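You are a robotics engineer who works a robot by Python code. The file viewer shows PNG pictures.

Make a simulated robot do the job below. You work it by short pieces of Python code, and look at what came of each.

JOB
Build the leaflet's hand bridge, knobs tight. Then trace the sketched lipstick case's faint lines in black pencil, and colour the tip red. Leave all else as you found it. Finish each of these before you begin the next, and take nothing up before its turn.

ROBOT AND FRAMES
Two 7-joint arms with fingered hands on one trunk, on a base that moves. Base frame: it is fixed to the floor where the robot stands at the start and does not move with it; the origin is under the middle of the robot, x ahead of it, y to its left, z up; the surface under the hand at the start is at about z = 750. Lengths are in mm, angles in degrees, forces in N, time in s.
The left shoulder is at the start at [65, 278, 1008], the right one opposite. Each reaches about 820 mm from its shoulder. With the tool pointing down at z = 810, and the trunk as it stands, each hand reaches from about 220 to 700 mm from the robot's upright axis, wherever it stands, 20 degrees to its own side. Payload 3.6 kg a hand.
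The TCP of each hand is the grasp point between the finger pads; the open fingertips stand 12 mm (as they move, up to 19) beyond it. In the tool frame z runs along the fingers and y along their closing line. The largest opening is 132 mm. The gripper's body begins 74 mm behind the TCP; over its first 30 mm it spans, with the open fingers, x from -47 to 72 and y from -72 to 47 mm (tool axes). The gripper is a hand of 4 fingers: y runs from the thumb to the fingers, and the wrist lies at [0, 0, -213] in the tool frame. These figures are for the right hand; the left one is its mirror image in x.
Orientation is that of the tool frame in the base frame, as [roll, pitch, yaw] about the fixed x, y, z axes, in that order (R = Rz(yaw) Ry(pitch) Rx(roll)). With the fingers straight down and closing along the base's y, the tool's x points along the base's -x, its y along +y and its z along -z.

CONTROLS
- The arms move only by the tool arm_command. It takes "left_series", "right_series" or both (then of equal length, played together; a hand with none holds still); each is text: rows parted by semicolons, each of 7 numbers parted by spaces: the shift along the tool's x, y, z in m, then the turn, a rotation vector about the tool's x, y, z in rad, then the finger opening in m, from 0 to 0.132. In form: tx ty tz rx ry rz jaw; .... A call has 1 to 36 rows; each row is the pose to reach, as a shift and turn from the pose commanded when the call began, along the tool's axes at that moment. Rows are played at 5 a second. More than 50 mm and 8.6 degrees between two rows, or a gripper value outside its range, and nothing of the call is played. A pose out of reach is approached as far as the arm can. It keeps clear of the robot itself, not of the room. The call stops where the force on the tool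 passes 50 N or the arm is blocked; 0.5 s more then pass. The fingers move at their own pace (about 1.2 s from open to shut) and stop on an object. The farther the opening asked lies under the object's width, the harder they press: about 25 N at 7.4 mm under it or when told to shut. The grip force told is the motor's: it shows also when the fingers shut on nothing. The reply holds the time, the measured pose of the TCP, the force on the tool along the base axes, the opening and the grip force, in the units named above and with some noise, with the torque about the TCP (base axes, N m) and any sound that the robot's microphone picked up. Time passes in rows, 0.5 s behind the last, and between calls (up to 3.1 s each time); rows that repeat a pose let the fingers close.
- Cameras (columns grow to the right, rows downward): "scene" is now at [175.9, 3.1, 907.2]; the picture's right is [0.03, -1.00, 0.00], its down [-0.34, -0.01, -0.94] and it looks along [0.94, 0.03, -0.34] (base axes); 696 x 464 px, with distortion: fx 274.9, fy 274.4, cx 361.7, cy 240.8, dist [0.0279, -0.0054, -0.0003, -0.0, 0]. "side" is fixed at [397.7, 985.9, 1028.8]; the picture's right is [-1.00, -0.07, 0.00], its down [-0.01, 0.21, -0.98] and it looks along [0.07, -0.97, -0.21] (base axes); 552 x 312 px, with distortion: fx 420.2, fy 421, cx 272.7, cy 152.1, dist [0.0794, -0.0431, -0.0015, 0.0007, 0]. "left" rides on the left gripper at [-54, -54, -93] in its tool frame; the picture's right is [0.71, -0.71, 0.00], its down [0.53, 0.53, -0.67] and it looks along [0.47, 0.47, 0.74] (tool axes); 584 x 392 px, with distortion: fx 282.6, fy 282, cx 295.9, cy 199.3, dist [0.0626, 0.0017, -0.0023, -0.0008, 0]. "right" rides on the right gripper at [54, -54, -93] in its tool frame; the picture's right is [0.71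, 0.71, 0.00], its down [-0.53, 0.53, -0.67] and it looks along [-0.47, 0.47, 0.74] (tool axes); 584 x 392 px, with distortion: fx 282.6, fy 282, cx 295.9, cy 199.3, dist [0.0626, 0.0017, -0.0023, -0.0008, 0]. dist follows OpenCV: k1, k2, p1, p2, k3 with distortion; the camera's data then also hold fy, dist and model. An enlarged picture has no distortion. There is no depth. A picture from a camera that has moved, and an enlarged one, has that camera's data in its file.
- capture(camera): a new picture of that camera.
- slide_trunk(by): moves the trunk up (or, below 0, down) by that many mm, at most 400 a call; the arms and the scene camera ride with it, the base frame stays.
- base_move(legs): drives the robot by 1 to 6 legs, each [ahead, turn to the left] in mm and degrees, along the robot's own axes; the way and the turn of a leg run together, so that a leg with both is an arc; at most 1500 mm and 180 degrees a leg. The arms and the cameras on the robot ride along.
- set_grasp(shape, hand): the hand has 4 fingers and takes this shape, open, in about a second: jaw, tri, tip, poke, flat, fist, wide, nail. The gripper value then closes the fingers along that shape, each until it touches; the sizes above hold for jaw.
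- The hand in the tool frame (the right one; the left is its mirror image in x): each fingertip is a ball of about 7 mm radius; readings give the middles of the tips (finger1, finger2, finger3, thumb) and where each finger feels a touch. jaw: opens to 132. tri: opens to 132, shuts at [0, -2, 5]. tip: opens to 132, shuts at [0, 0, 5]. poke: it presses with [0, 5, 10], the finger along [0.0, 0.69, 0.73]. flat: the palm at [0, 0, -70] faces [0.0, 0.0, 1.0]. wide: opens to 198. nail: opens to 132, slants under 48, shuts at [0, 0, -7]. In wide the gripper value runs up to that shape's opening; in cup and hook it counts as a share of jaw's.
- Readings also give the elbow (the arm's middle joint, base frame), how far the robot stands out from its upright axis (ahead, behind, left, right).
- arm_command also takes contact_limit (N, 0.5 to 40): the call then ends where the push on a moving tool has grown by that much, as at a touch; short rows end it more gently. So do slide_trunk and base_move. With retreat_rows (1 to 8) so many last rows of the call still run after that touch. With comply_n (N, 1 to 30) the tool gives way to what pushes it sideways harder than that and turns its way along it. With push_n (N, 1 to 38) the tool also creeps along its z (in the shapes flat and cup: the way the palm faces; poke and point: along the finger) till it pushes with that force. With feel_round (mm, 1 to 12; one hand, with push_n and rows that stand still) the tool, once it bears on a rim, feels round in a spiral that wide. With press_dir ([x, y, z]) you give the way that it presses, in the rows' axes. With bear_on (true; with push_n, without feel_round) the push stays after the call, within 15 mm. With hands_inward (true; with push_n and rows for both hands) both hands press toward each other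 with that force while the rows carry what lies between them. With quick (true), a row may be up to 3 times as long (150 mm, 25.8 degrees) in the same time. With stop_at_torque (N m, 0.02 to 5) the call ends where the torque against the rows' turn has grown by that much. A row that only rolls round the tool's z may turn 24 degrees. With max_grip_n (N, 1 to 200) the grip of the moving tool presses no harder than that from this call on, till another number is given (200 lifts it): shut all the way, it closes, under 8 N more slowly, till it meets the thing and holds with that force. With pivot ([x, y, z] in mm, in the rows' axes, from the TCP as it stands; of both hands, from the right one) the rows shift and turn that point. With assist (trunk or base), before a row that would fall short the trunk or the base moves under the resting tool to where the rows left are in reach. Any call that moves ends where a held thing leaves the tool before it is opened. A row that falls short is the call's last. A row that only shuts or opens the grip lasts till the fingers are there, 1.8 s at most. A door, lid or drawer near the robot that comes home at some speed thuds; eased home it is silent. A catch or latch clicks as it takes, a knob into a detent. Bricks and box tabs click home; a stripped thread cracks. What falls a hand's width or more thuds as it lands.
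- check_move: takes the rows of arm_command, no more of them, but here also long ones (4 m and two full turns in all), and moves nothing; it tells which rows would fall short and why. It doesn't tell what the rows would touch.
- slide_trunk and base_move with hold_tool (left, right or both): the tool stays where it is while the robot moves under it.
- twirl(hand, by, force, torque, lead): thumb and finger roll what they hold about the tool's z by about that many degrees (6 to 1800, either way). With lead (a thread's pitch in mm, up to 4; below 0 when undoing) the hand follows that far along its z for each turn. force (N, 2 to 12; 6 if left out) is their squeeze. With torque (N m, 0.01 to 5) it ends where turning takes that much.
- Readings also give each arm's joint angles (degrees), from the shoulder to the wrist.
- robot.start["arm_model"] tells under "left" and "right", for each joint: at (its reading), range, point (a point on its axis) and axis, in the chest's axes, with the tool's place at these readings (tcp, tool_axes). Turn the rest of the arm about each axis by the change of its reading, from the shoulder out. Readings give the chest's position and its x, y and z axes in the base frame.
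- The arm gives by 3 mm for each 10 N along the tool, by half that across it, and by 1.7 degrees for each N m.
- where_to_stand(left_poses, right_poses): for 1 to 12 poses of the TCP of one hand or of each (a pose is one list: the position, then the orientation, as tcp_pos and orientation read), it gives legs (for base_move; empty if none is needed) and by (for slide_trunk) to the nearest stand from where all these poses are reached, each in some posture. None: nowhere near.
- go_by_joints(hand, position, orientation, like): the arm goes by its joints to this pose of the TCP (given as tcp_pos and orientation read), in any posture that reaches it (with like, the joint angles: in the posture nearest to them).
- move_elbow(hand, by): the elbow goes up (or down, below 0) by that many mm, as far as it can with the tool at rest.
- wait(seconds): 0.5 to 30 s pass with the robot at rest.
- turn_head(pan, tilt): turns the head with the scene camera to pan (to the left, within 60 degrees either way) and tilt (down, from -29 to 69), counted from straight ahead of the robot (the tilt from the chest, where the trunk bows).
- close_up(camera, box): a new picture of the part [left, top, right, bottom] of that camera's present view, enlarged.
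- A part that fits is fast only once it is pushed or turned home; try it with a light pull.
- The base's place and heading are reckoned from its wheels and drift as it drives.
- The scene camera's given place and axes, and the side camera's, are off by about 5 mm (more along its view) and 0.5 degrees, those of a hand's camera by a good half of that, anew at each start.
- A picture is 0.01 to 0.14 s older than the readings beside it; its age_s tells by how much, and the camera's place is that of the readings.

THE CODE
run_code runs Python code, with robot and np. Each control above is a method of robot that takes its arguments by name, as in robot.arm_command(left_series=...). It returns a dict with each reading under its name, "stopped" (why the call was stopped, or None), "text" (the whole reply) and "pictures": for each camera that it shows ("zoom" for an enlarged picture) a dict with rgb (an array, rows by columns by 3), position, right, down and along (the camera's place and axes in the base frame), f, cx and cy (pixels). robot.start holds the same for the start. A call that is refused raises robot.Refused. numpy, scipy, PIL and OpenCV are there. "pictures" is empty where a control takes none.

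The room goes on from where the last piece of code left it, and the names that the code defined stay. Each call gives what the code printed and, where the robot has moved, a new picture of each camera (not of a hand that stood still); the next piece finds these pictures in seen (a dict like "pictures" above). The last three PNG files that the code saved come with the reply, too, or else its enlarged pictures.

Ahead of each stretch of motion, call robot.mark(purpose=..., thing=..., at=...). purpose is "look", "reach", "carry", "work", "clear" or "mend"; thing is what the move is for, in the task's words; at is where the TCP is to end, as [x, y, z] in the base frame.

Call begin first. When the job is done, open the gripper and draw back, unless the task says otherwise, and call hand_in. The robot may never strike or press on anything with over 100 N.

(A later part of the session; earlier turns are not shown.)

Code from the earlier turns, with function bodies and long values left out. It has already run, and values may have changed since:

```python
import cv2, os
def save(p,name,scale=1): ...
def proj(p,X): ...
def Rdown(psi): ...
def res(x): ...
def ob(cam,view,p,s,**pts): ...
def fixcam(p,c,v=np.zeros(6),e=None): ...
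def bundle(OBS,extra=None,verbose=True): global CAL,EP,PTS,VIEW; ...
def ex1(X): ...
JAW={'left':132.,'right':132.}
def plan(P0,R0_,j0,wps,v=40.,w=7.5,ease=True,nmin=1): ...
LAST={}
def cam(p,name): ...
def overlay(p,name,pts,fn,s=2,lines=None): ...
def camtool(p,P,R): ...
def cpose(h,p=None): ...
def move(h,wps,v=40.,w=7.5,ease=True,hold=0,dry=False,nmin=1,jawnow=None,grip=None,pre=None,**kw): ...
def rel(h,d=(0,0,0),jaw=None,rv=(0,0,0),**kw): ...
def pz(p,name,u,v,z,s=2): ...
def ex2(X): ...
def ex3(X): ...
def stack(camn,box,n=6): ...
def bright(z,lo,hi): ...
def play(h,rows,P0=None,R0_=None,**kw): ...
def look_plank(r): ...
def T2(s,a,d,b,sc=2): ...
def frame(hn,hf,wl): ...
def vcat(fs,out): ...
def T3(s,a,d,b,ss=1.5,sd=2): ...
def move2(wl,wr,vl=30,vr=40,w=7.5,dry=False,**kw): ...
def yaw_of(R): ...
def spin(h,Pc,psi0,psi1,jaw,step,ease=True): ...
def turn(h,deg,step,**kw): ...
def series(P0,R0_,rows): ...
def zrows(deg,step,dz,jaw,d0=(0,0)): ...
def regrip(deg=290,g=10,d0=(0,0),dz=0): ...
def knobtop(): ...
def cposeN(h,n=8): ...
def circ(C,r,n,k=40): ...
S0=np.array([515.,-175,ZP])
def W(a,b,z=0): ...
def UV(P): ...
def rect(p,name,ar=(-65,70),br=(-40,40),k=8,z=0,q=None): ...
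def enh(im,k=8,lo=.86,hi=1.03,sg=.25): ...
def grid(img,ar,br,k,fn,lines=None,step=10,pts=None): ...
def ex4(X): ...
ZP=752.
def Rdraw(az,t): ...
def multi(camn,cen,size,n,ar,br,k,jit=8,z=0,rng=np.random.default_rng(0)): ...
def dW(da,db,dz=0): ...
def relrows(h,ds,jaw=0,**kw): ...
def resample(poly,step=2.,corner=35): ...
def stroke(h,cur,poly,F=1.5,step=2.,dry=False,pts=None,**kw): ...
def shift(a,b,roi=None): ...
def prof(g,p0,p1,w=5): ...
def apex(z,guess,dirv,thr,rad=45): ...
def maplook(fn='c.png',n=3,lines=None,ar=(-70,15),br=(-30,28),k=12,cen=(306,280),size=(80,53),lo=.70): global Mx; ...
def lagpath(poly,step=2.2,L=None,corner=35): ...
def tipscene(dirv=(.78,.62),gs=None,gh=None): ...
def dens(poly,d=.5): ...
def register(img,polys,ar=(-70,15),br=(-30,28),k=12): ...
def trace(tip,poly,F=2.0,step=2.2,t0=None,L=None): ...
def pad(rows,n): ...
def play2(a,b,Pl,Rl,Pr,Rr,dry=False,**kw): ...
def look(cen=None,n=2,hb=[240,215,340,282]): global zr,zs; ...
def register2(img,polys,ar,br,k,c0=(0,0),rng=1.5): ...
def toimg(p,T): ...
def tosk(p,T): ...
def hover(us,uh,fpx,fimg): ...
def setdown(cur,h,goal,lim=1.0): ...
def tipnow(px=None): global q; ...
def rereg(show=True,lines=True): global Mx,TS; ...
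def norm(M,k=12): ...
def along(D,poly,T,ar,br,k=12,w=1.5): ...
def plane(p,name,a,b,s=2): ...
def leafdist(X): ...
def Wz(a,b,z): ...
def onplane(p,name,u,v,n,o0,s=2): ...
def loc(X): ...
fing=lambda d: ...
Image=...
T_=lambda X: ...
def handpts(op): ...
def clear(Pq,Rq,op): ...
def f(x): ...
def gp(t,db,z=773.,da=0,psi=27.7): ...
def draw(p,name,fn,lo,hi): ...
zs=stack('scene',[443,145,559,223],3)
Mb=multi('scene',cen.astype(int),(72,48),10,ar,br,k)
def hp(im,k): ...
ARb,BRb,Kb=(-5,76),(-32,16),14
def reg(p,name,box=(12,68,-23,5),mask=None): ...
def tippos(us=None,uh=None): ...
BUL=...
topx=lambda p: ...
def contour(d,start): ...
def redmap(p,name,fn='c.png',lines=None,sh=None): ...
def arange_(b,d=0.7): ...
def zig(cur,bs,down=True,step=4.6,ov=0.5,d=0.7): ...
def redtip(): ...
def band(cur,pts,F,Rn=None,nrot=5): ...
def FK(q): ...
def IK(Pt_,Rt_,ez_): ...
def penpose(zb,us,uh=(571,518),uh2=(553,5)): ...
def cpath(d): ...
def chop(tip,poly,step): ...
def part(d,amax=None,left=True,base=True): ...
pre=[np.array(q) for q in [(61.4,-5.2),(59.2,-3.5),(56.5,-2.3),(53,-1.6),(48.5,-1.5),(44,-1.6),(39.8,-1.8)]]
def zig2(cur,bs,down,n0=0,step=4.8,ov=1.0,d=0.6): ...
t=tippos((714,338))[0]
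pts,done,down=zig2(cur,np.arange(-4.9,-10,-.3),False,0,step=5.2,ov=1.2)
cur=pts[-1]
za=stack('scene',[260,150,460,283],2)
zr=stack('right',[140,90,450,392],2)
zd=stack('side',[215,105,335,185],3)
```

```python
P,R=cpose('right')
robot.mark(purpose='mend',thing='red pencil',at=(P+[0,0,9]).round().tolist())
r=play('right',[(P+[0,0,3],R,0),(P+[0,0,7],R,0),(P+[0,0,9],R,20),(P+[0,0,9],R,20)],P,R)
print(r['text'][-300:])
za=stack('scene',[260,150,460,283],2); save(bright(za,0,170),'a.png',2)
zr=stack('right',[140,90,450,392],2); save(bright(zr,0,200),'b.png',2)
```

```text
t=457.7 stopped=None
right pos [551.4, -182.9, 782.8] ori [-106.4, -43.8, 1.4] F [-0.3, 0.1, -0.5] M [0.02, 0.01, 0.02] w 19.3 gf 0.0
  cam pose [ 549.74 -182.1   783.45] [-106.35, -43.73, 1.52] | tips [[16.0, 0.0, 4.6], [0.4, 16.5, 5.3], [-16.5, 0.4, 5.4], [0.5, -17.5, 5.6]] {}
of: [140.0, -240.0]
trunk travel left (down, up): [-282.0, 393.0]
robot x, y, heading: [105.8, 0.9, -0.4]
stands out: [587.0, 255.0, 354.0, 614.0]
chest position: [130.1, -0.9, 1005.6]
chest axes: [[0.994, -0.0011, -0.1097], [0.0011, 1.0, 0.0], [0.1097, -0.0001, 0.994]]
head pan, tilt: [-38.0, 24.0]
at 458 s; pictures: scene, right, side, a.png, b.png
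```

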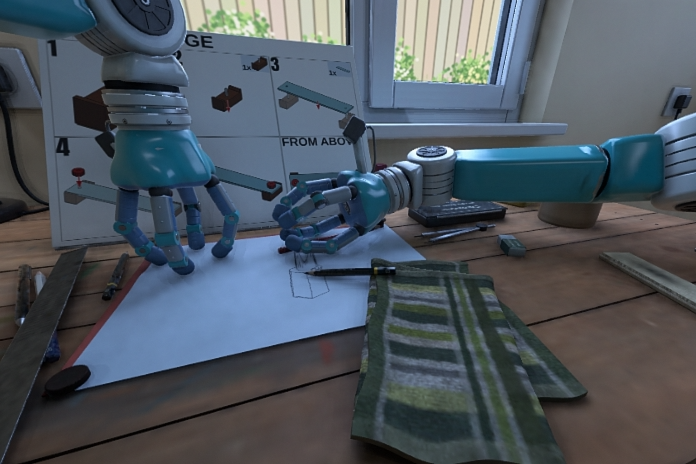

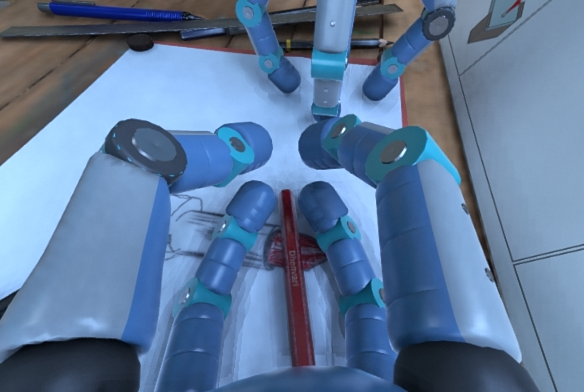

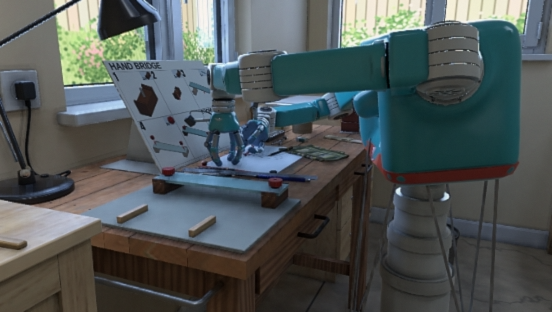

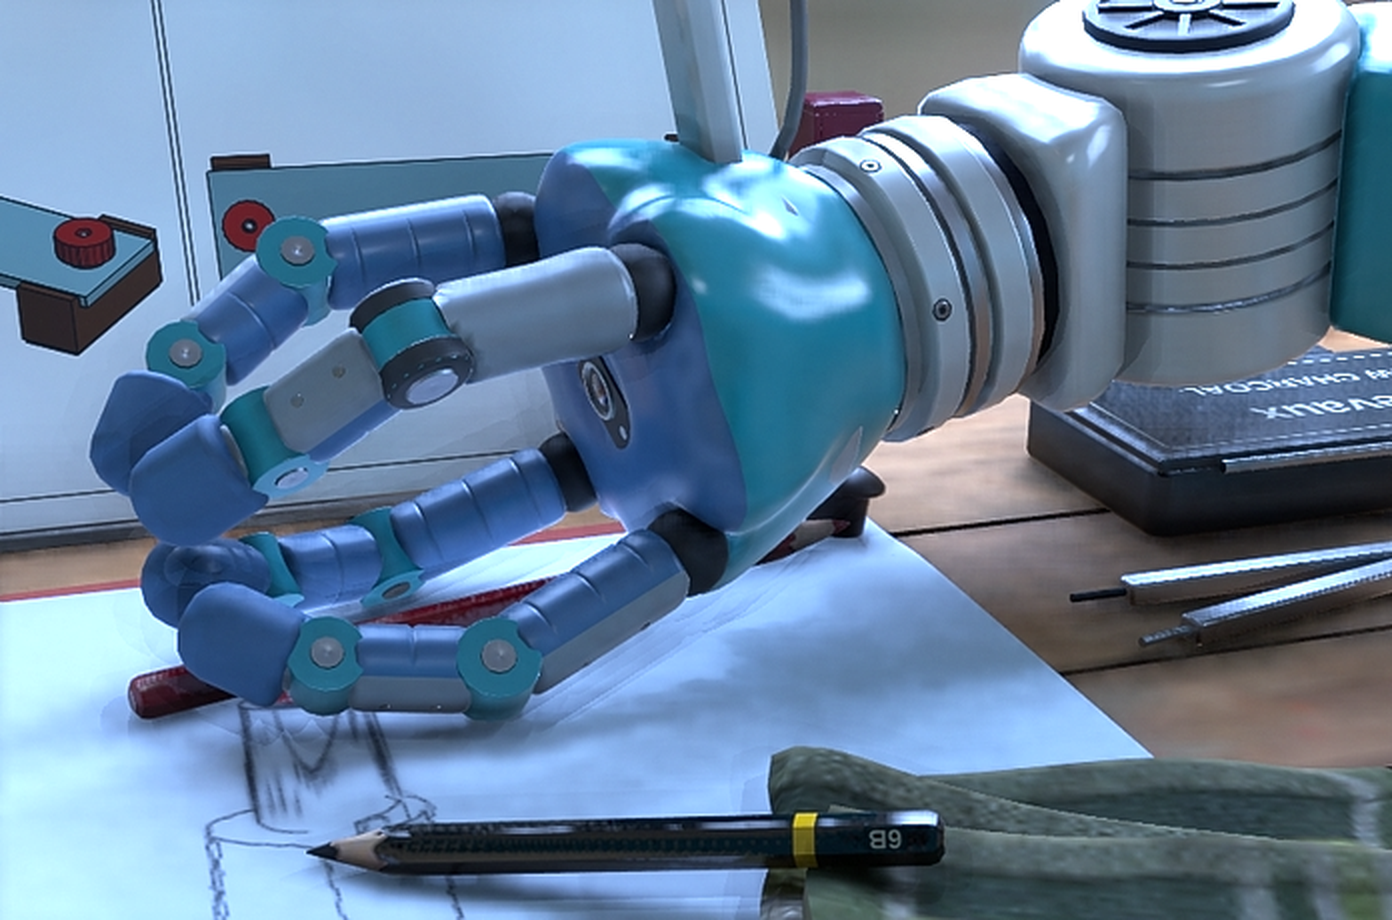

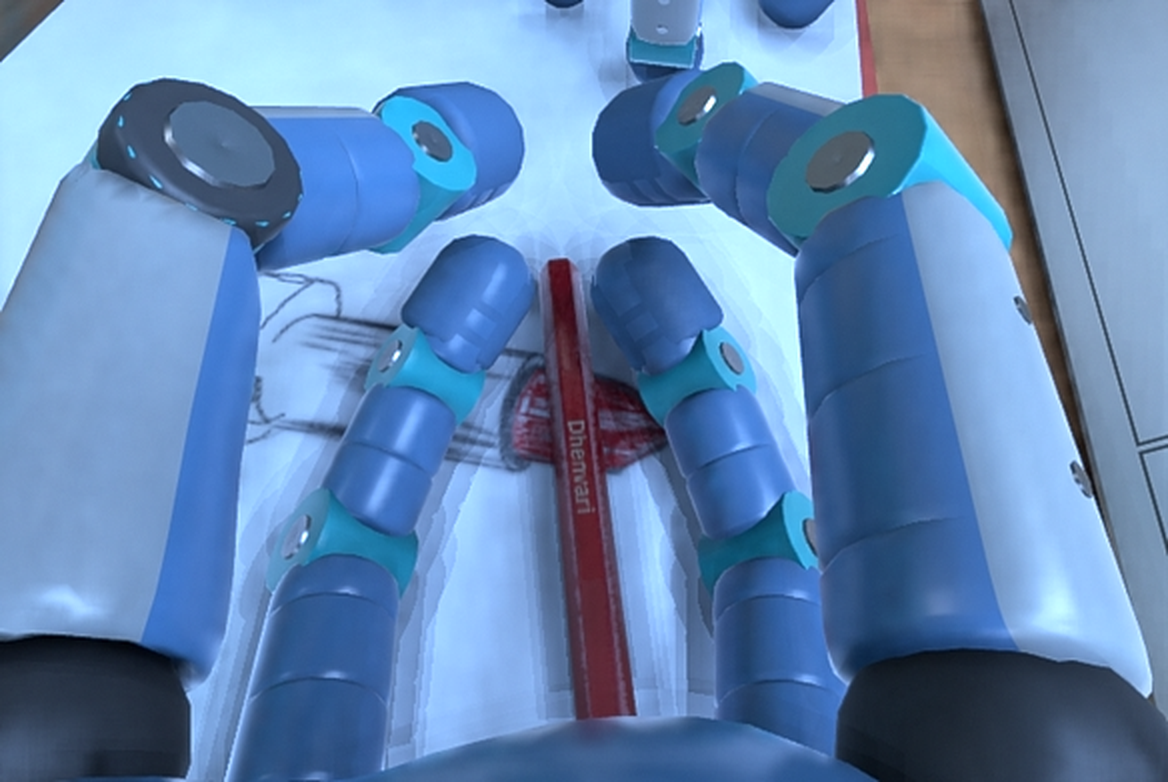

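```python
P,R=cpose('right')
wps=[(P+[0,0,38],Rdraw(-99,66),20),(Wz(62,-62,822),Rdown(41.5),28)]
robot.mark(purpose='mend',thing='red pencil',at=wps[-1][0].round().tolist())
r=move('right',wps,v=30,w=7.5); print(r['right_elbow'])
za=stack('scene',[265,190,415,290],4); save(bright(za,30,200),'a.png',2)
zr=stack('right',[140,0,450,392],2); save(bright(zr,0,220),'b.png',2)
```

```text
t=461.4 stopped=None
right pos [553.6, -255.4, 822.1] ori [179.9, -0.1, 41.2] F [-0.4, 0.3, -0.5] M [-0.01, -0.02, 0.04] w 27.5 gf 0.1
  cam pose [ 553.49 -255.78  822.03] [179.84, -0.12, 41.32] | tips [[19.9, -0.8, 5.0], [0.2, 20.9, 5.2], [-19.1, -0.2, 4.8], [0.6, -20.2, 4.8]] {}
[393.3, -499.6, 1040.7]
at 461 s; pictures: scene, right, side, a.png, b.png
```

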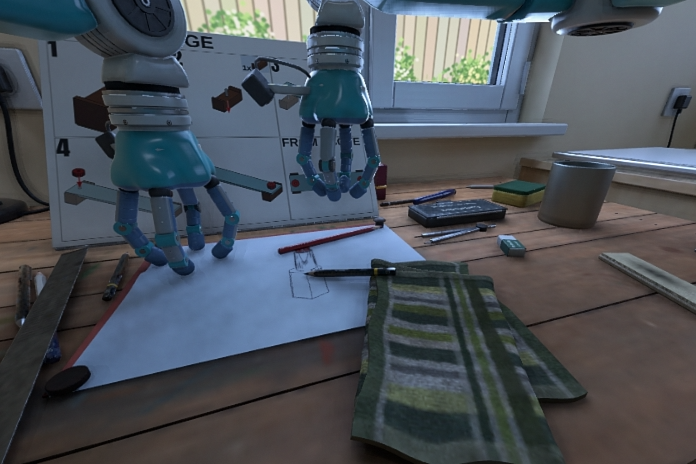

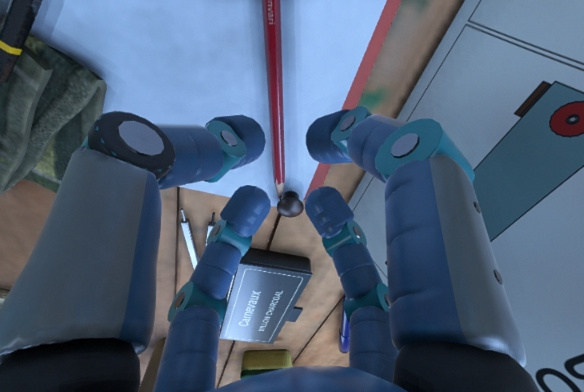

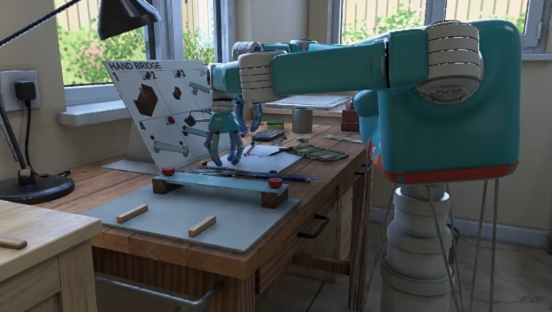

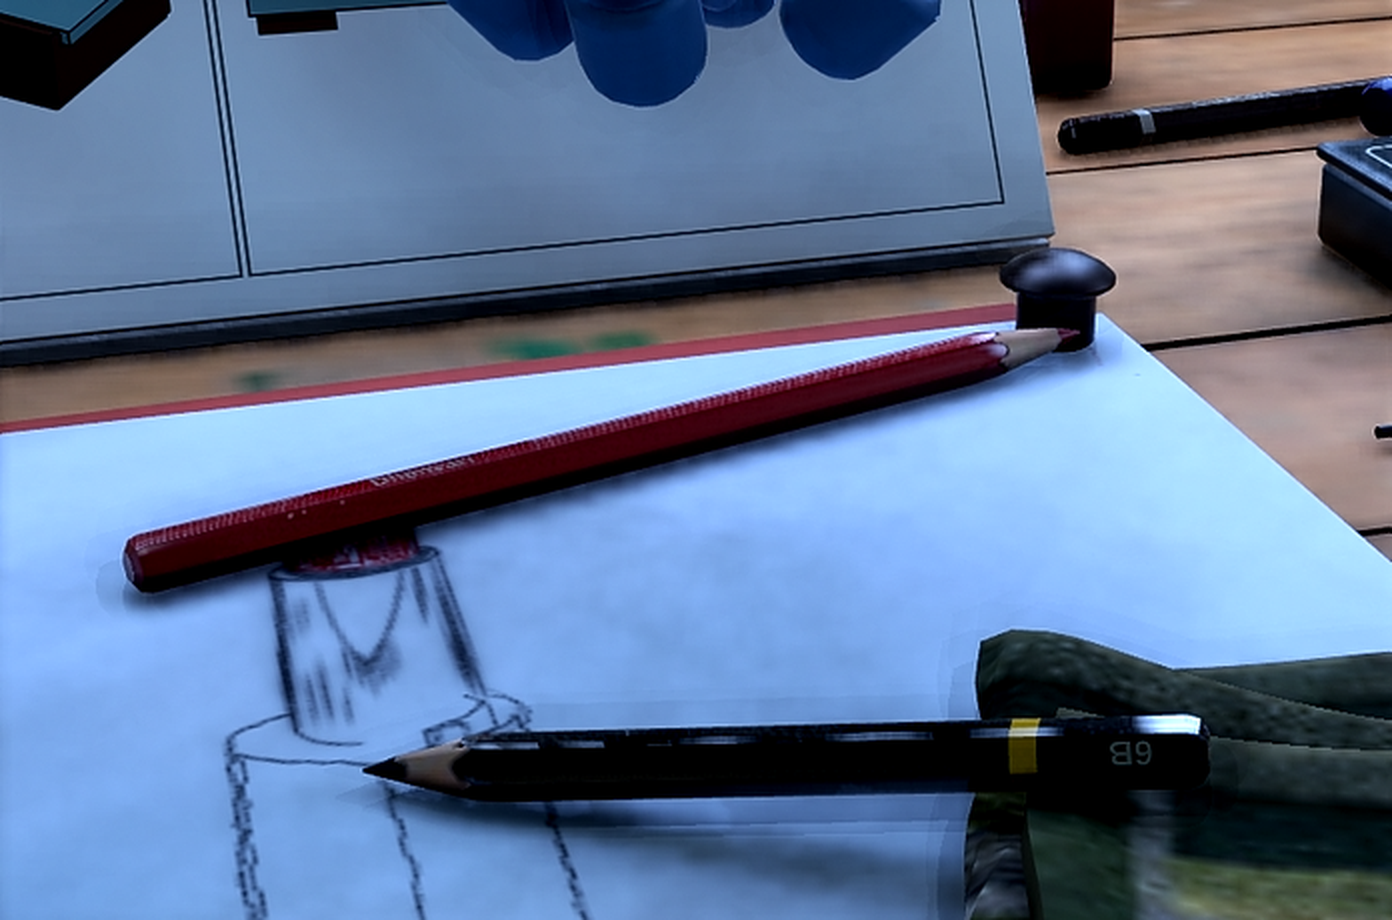

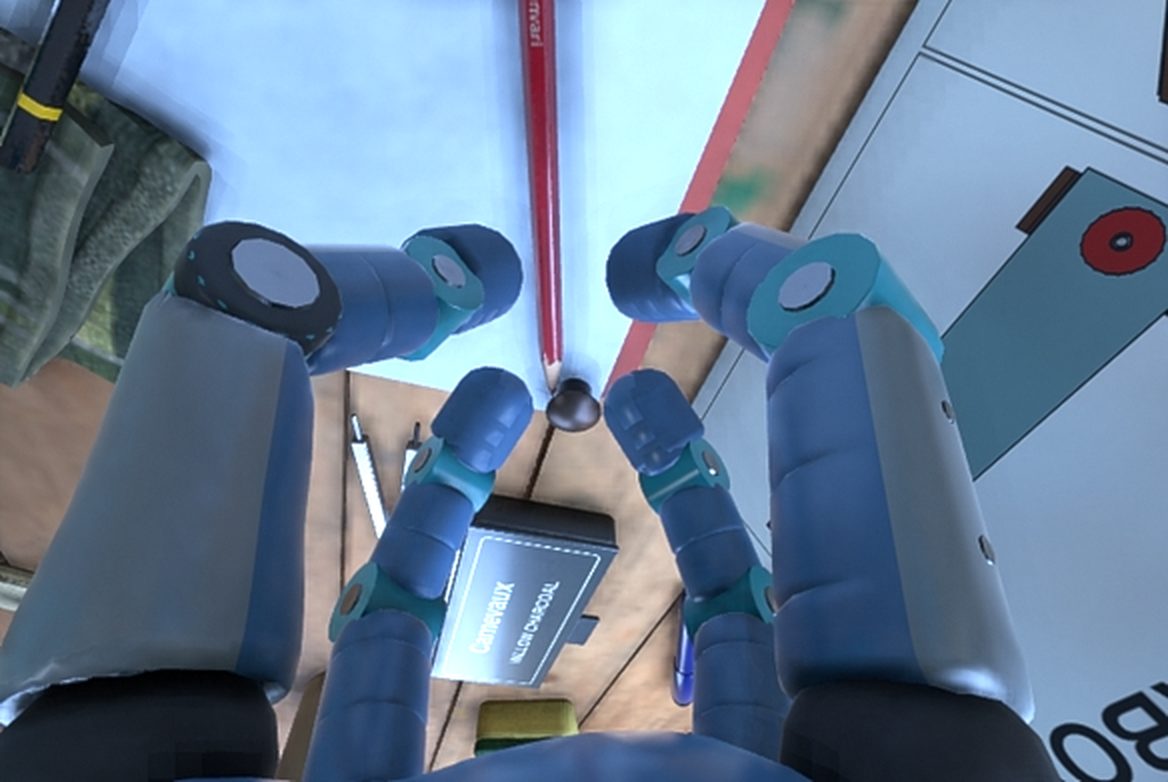

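```python
for nm,(p,name,u) in dict(tipS=(za,'scene',(1080,334)),rearS=(za,'scene',(133,563)),tipH=(zr,'right',(554,388)),midH=(zr,'right',(537,5))).items():
    print(nm,UV(pz(p,name,*u,755.6)).round(1))
print('knob',UV(pz(za,'scene',1055,340,ZP)).round(1),UV(pz(zr,'right',573,405,765)).round(1))
s0=robot.start['pictures']['scene']; now=robot.capture(camera='scene')['pictures']['scene']
arF,brF=(-260,330),(-520,330)
A=rect(s0,'scene',arF,brF,1.1); B=rect(now,'scene',arF,brF,1.1)
grid(np.clip(A*1.3,0,255).astype(np.uint8),arF,brF,1.1,'a.png',step=50); grid(np.clip(B*1.3,0,255).astype(np.uint8),arF,brF,1.1,'b.png',step=50)
Image.fromarray(s0['rgb']).resize((1392,928)).save('c.png')
```

```text
tipS [  76.5 -129.5]
rearS [34.8 21.5]
tipH [  73.4 -127.5]
midH [ 42.3 -20.2]
knob [  83.9 -128.2] [  79.7 -125. ]
at 461 s; pictures: a.png, b.png, c.png
```

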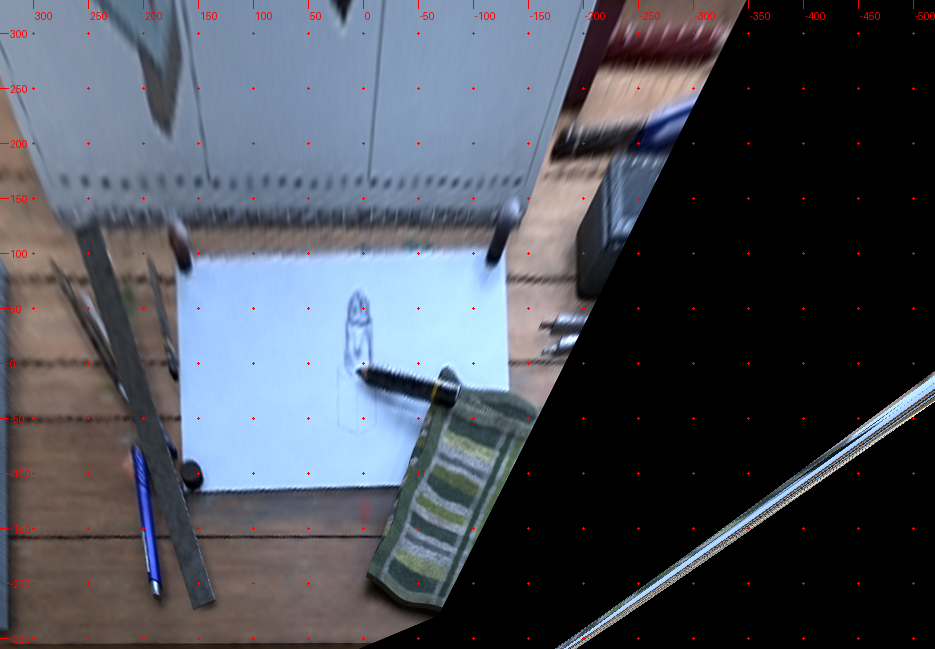

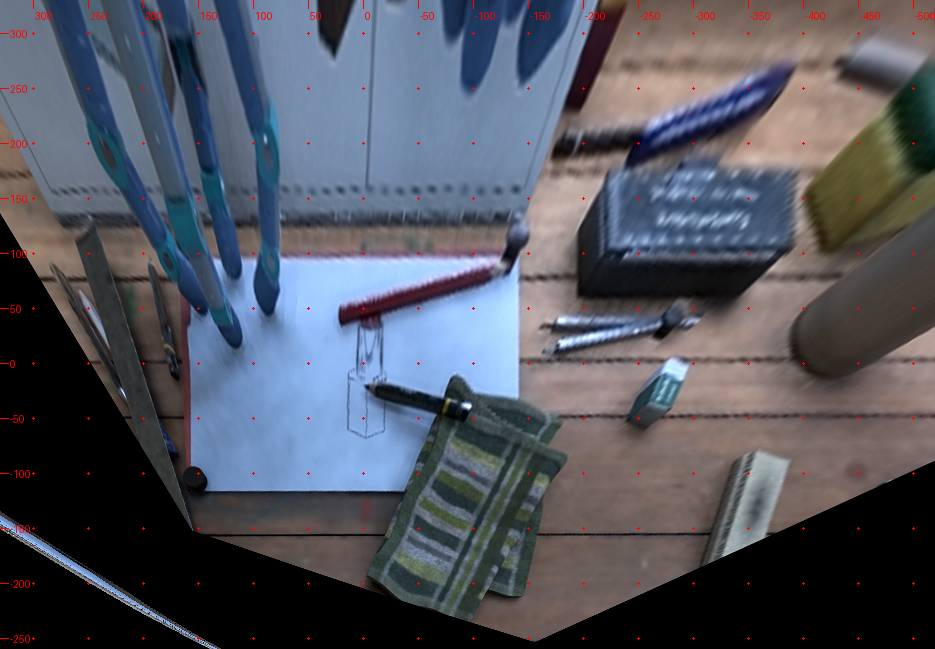

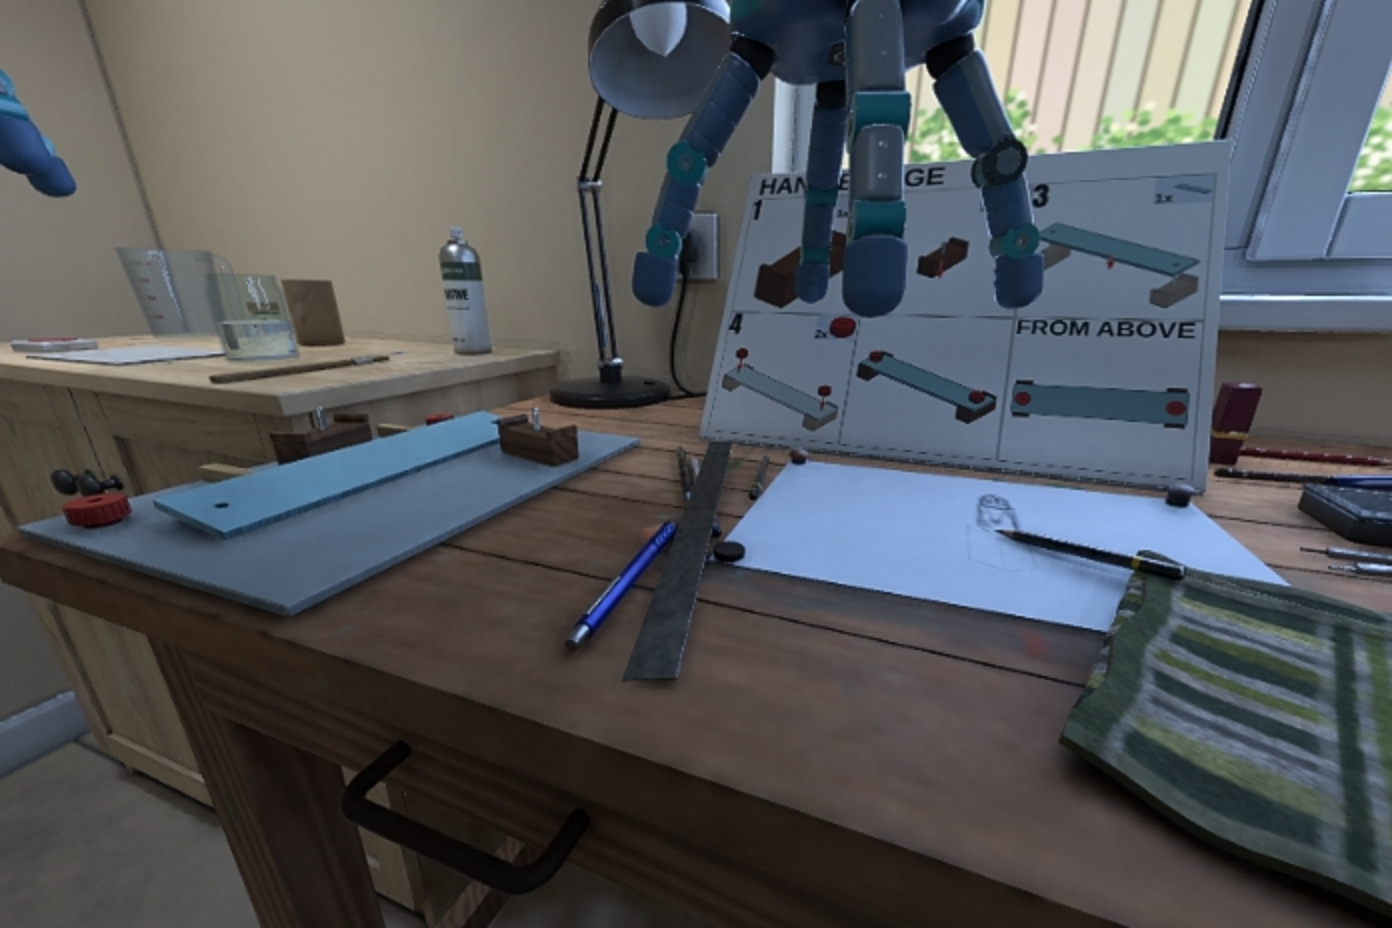

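```python
Rg=Rdown(41.5); Pg=Wz(62.2,-88.0,768)
X=Pg-[0,0,4]+handpts(26)@Rg.T; U=np.array([UV(x) for x in X]); m=X[:,2]<770; print('knob clearance',(np.linalg.norm(U[m]-[80,-126],axis=1)-8).min())
robot.mark(purpose='mend',thing='red pencil',at=(Pg-[0,0,4]).round().tolist())
P,R=cpose('right')
rows=plan(P,R,JAW['right'],[(Pg+[0,0,22],Rg,26),(Pg,Rg,26)],v=22,w=7)
r=play('right',rows,P,R)
zr=stack('right',[200,110,380,260],2); save(bright(zr,0,220),'b.png',2)
P,R=cpose('right')
for u in [(554,5),(560,330)]: print(T_(pz(zr,'right',*u,755.6)))
```

```text
knob clearance 8.208963240388258
t=462.8 stopped=None
right pos [543.4, -277.8, 767.8] ori [-179.9, -0.1, 41.8] F [0.0, 0.3, 0.4] M [0.01, 0.01, -0.03] w 25.8 gf 0.0
  cam pose [ 541.38 -278.63  767.07] [-179.99, -0.02, 41.85] | tips [[19.0, 1.1, 4.7], [-0.1, 20.0, 4.8], [-19.4, 0.2, 5.2], [0.1, -19.0, 5.3]] {}
[ 15.4 -17.7  11.5]
[-4.5  1.9 11.5]
at 463 s; pictures: scene, right, side, b.png
```

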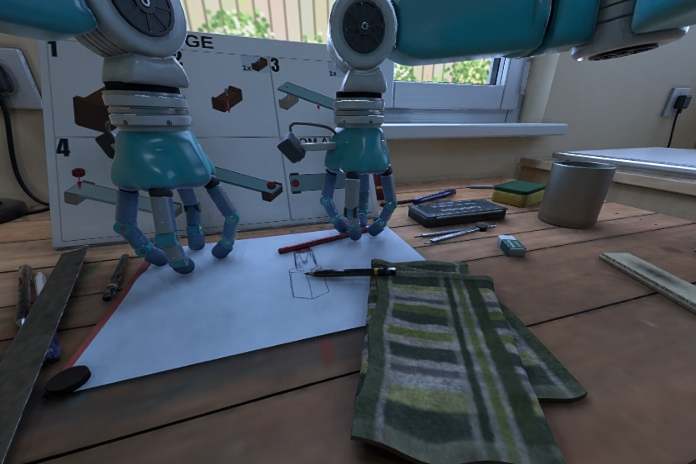

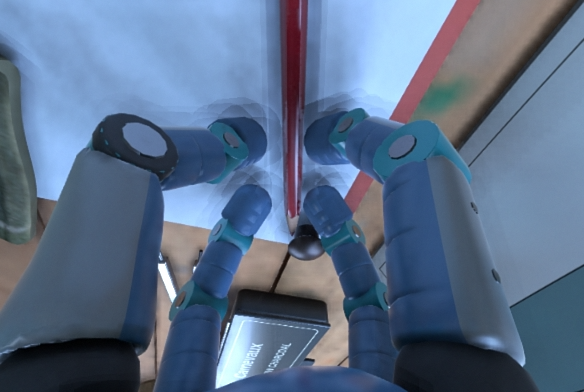

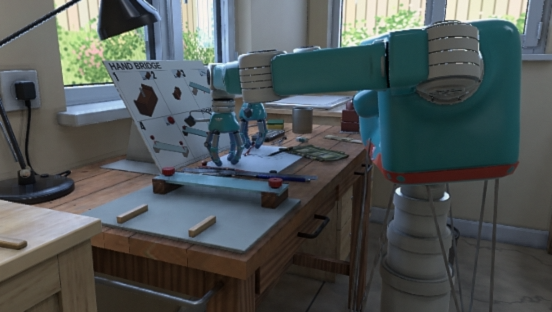

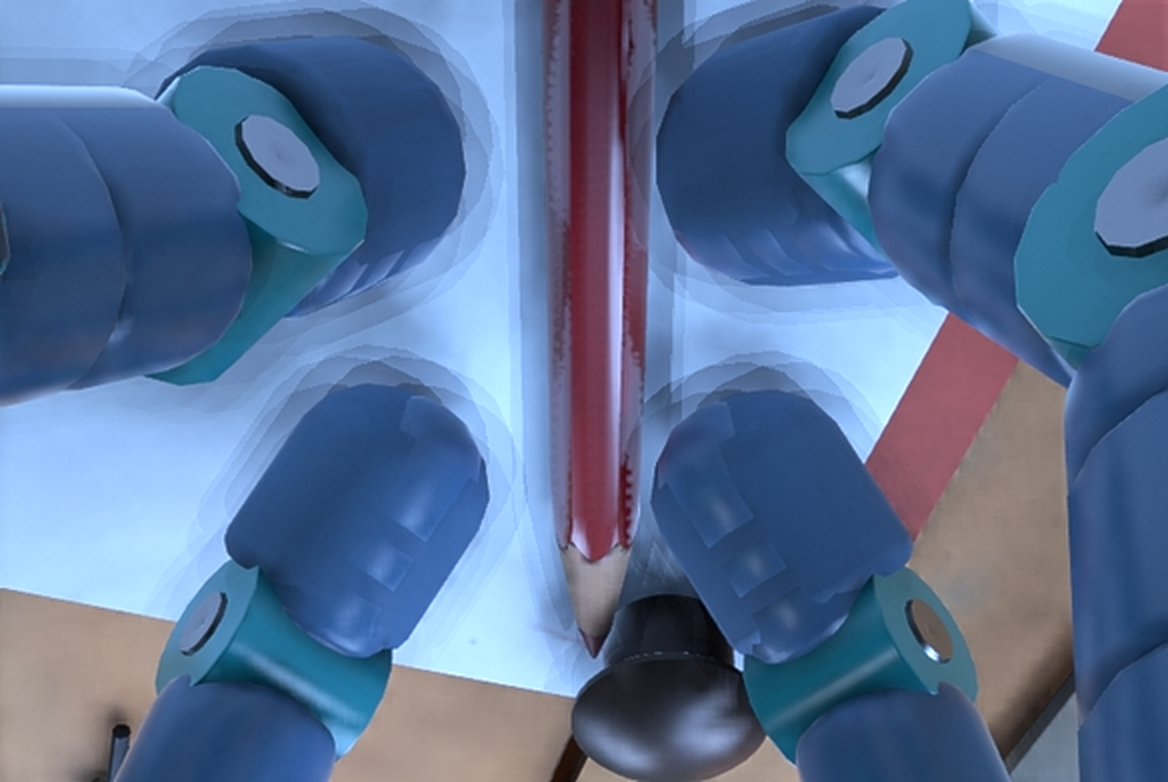

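```python
P,R=cpose('right'); print(T_(pz(zr,'right',596,657,755.6)))
lat=R@np.array([1,1,0])/2**.5; print(UV(S0+lat))
r=relrows('right',[lat*2.2+[0,0,-1],lat*2.3+[0,0,-2],lat*2.3+[0,0,-2.6],lat*2.3+[0,0,-3.2],lat*2.3+[0,0,-3.8],lat*2.3+[0,0,-4.4],lat*2.3+[0,0,-5]],jaw=26,contact_limit=1.5)
```

```text
[-31.1  32.6  11.5]
[0.96 0.28]
t=464.8 stopped=stopped in row 7 (right hand): the force on the tool changed by as much as was asked; the commanded pose now lies on the row's line, as far along as the tool got
right pos [547.6, -278.1, 764.7] ori [-179.9, -0.1, 41.8] F [-0.2, -0.6, 1.9] M [0.01, 0.03, -0.02] w 26.2 gf 0.0
  cam pose [ 546.29 -279.16  763.57] [179.86, -0.06, 41.84] | tips [[19.7, -0.7, 4.3], [-0.1, 20.0, 4.8], [-19.3, -0.1, 5.0], [0.1, -19.0, 5.3]] {}
at 465 s; pictures: scene, right, side
```

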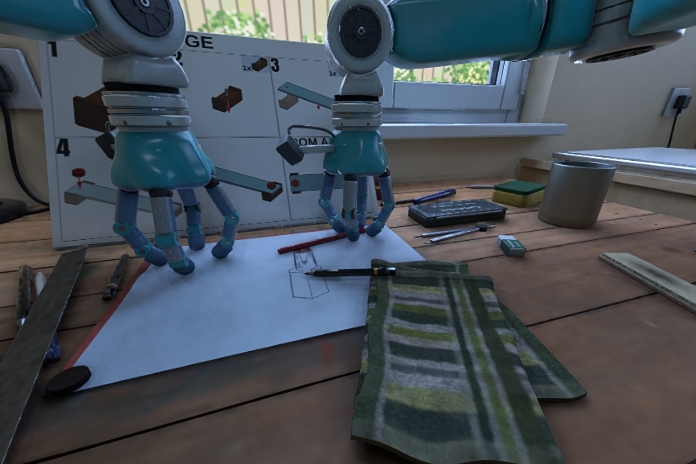

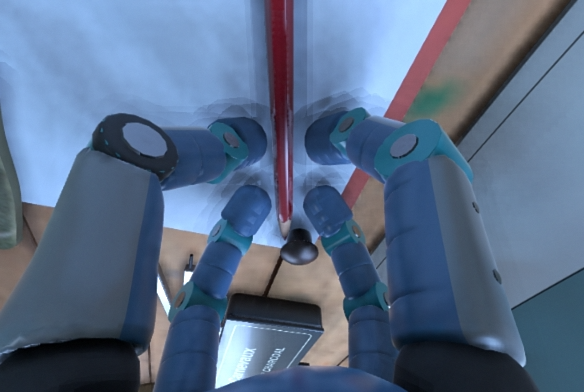

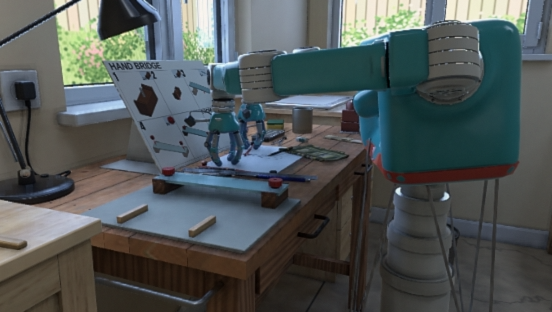

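```python
P,R=cpose('right'); Pq=P-lat*.8+[0,0,.6]
r=play('right',[(Pq,R,26),(Pq,R,0),(Pq,R,0)],P,R,max_grip_n=7)
zr=stack('right',[200,110,380,260],2); save(bright(zr,0,220),'b.png',2)
```

```text
t=465.8 stopped=None
right pos [546.0, -277.3, 766.8] ori [-179.9, -0.2, 41.8] F [0.6, 1.1, 3.4] M [0.01, -0.03, -0.01] w 4.3 gf 2.9
  cam pose [ 545.18 -278.66  764.89] [179.9, -0.11, 41.82] | tips [[10.9, 0.3, 7.0], [0.1, 11.0, 6.2], [-11.0, 0.0, 6.0], [-0.7, -9.7, 6.1]] {'right_touch': [[8.8, -4.7, 9.2], [-2.7, 8.2, 9.1], [-7.9, 4.3, 9.3], [2.7, -7.6, 9.6]]}
at 466 s; pictures: scene, right, side, b.png
```

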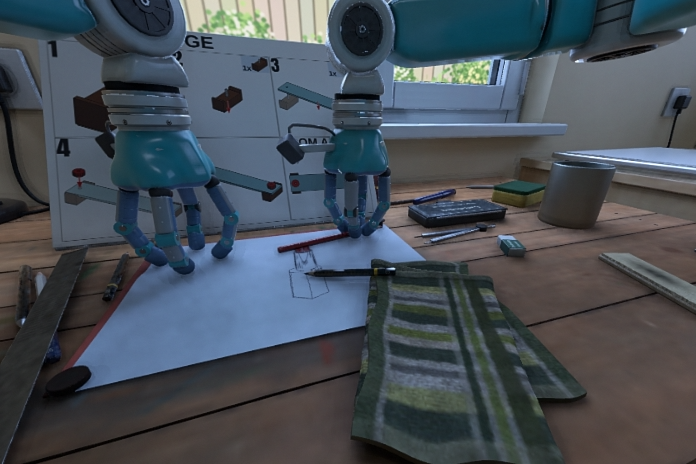

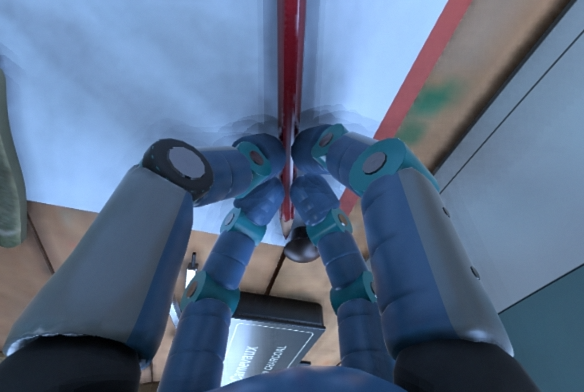

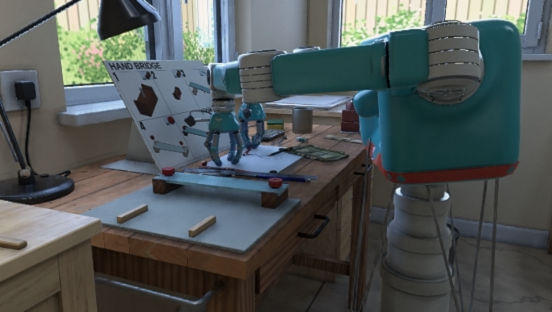

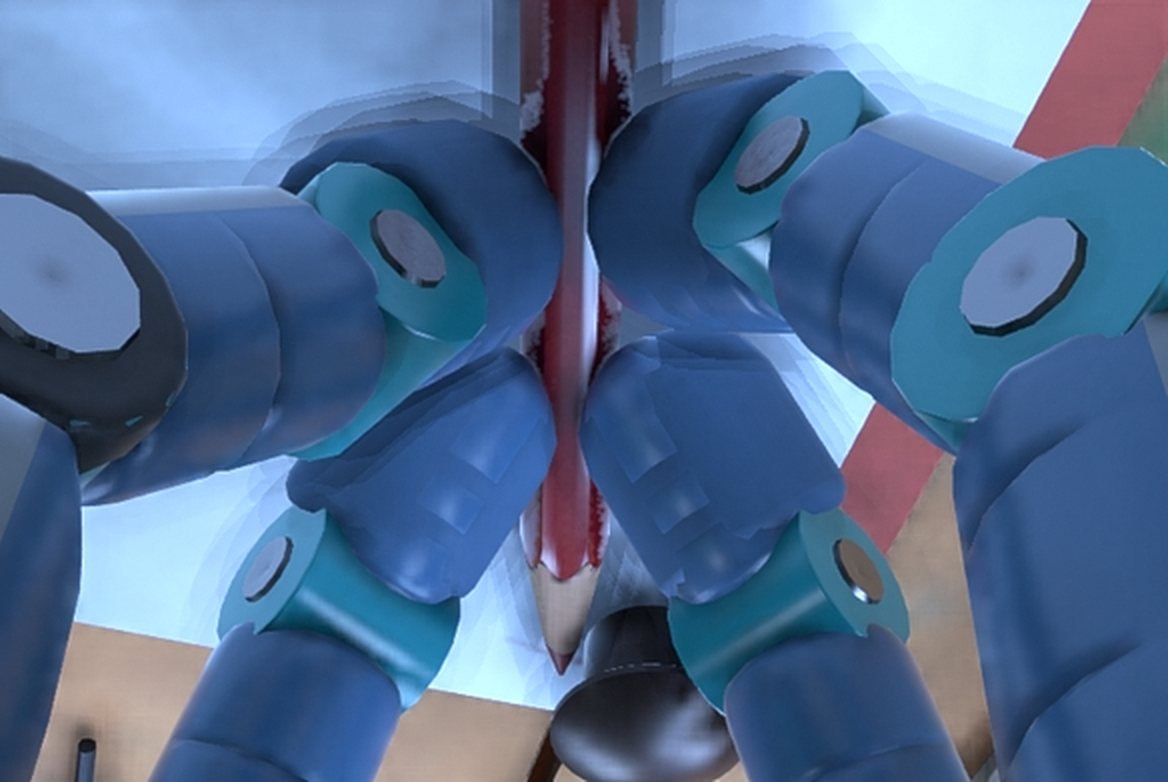

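```python
P,R=cpose('right'); back=R@np.array([1,-1,0])/2**.5
robot.mark(purpose='carry',thing='red pencil',at=(P+back*12+[0,0,10]).round().tolist())
r=relrows('right',[[0,0,1.5],back*2+[0,0,3.5],back*7+[0,0,5.5],back*12+[0,0,10]])
zr=stack('right',[200,110,380,260],2); save(bright(zr,0,220),'b.png',2)
za=stack('scene',[265,190,415,290],3); save(bright(za,30,200),'a.png',2)
```

```text
t=467.0 stopped=None
right pos [544.9, -265.7, 776.2] ori [-179.9, 0.0, 41.8] F [0.4, 1.0, -0.5] M [-0.03, -0.01, 0.0] w 4.6 gf 7.0
  cam pose [ 544.57 -265.83  775.43] [179.88, 0.02, 41.76] | tips [[10.4, 0.1, 5.4], [0.7, 8.8, 4.4], [-9.1, -0.3, 5.1], [0.1, -7.9, 4.2]] {'right_touch': [[7.6, -2.2, 9.9], [-3.2, 6.8, 8.9], [-7.3, 3.1, 9.9], [2.0, -4.8, 7.0]]}
at 467 s; pictures: scene, right, side, b.png, a.png
```

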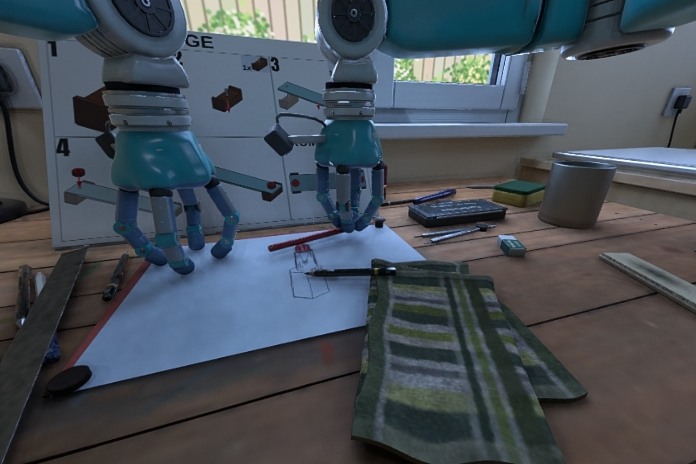

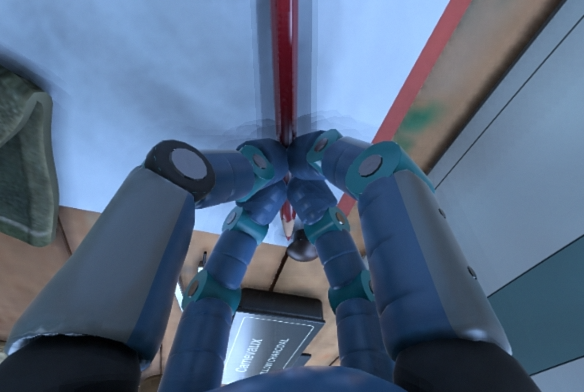

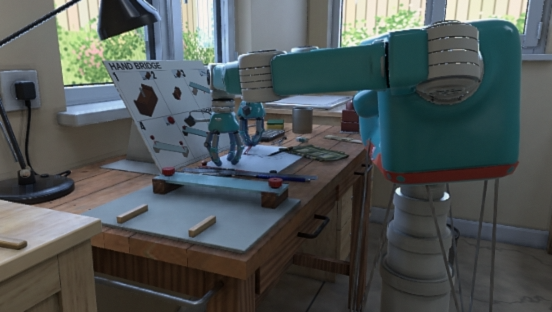

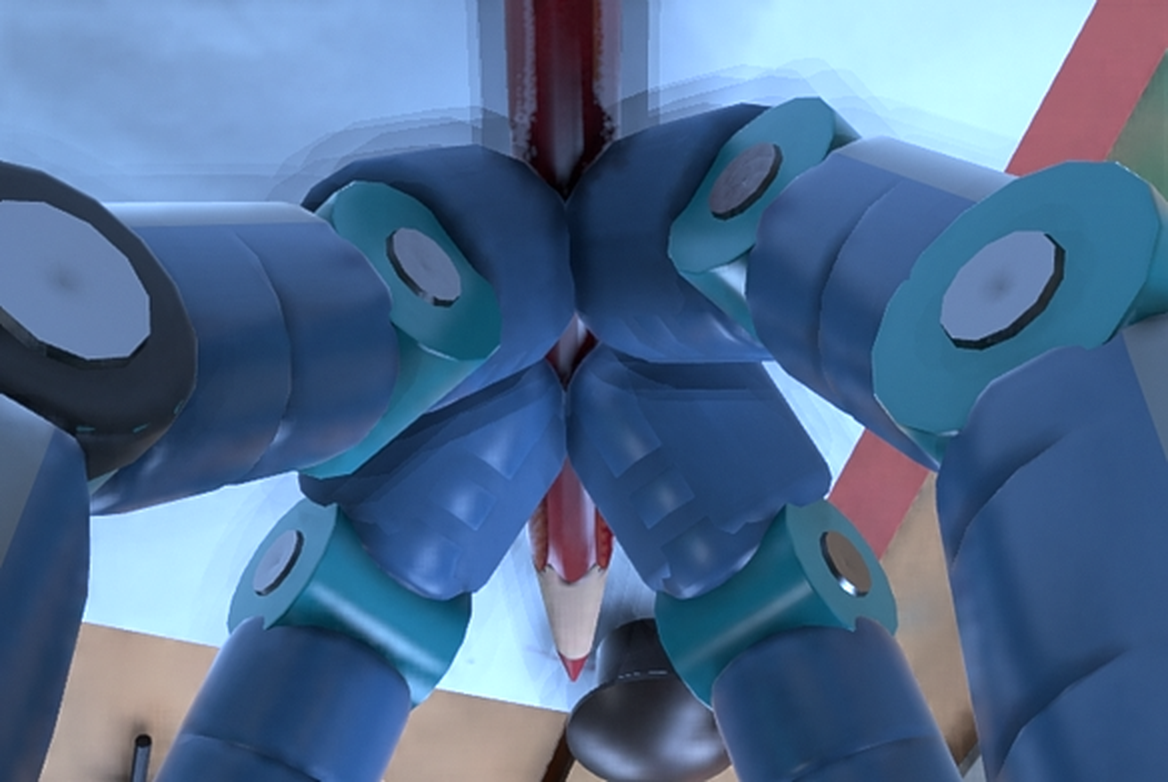

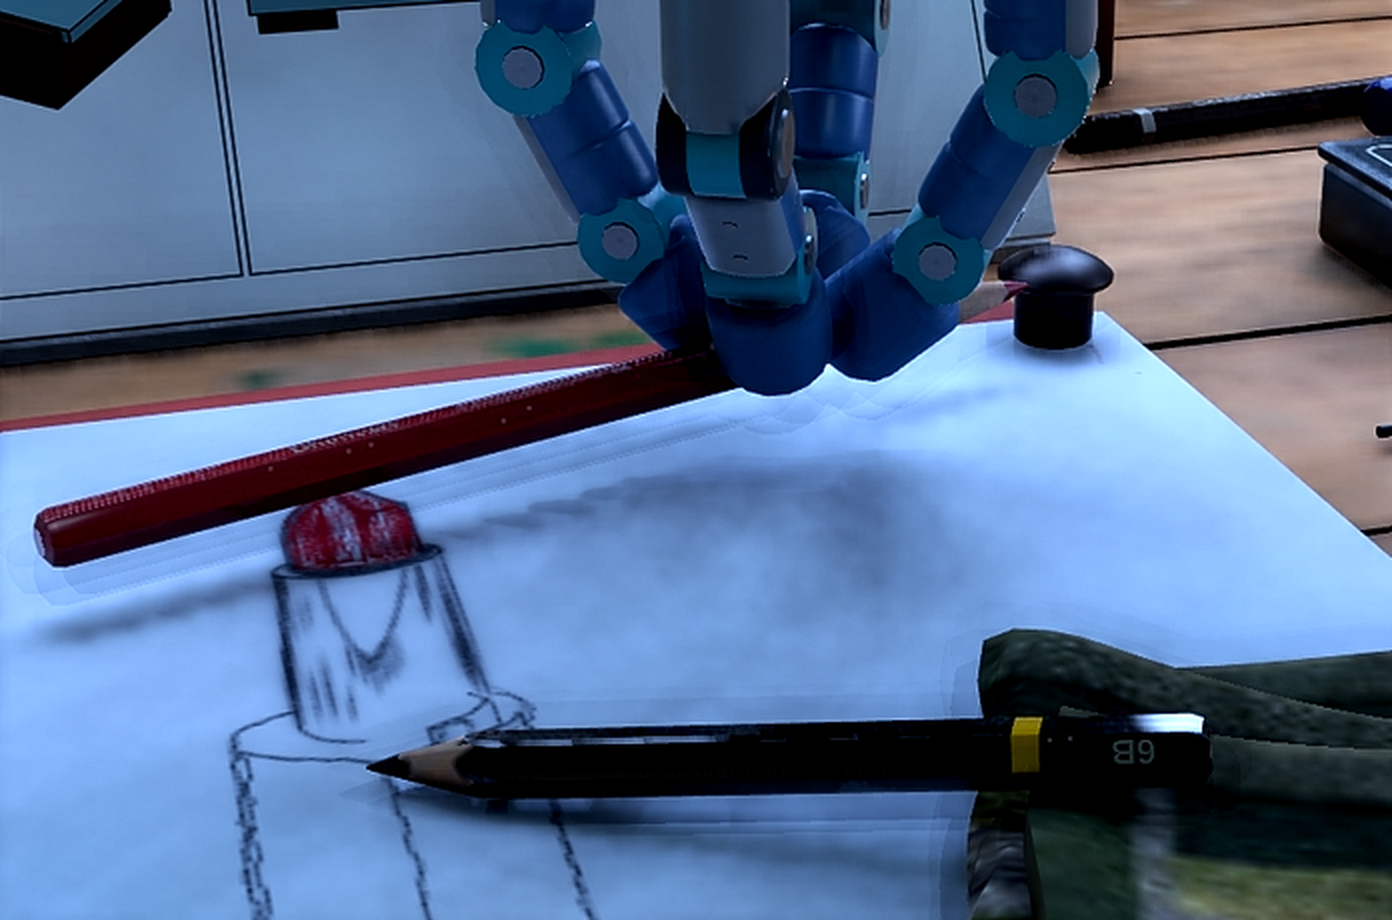

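```python
sc=cam(robot.capture(camera='scene')['pictures']['scene'],'scene')
cen=proj(sc,W(40,-6))[0].round()
Mc=multi('scene',cen.astype(int),(66,44),10,ARb,BRb,Kb)
A=hp(Mb,Kb); B=hp(Mc,Kb)
best=None
for ang in np.arange(-4,4.1,.5):
    Mr=cv2.getRotationMatrix2D((336,600),ang,1); Br=cv2.warpAffine(B.astype(np.float32),Mr,B.shape[::-1])
    r0,r1=int((76-39)*Kb),int((76-8)*Kb); c0,c1=int((16-4)*Kb),int((16+22)*Kb)
    res=cv2.matchTemplate(Br,A[r0:r1,c0:c1].astype(np.float32),cv2.TM_CCOEFF_NORMED); y,x=np.unravel_index(res.argmax(),res.shape)
    if best is None or res.max()>best[0]: best=(res.max(),ang,x-c0,y-r0)
print(best)
Mr=cv2.getRotationMatrix2D((336,600),best[1],1); Mr[:,2]-=[best[2],best[3]]; Mw=cv2.warpAffine(Mc.astype(np.float32),Mr,B.shape[::-1],borderMode=cv2.BORDER_REPLICATE)
def cover(Mw,fn='a.png'):
    wv=np.median(Mw[int((76-34)*Kb):int((76-24)*Kb),int((16+7)*Kb):int((16+11)*Kb)].reshape(-1,3),axis=0); N=Mw/wv
    m=np.zeros(N.shape[:2],np.uint8); cv2.fillPoly(m,[np.stack([(16-BUL[:,1])*Kb,(76-BUL[:,0])*Kb],1).round().astype(np.int32)],1); m=m>0
    red=1-N[...,1]/np.maximum(N[...,0],.05)
    print('share with redness over .15,.3,.45:',[(red[m]>x).mean().round(3) for x in(.15,.3,.45)],'mean',red[m].mean().round(2),'top',np.percentile(red[m],95).round(2))
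    crop=np.clip(N*225,0,255).astype(np.uint8)[int(6*Kb):int(46*Kb),int(6*Kb):int(42*Kb)]
    grid(cv2.resize(crop,(36*22,40*22),interpolation=cv2.INTER_CUBIC),(30,70),(-26,10),22,fn); return red,m
red,m=cover(Mw)
```

```text
(np.float32(0.98070955), np.float64(2.5), np.int64(-23), np.int64(87))
share with redness over .15,.3,.45: [np.float64(0.969), np.float64(0.822), np.float64(0.588)] mean 0.48 top 0.73
at 467 s; pictures: a.png
```

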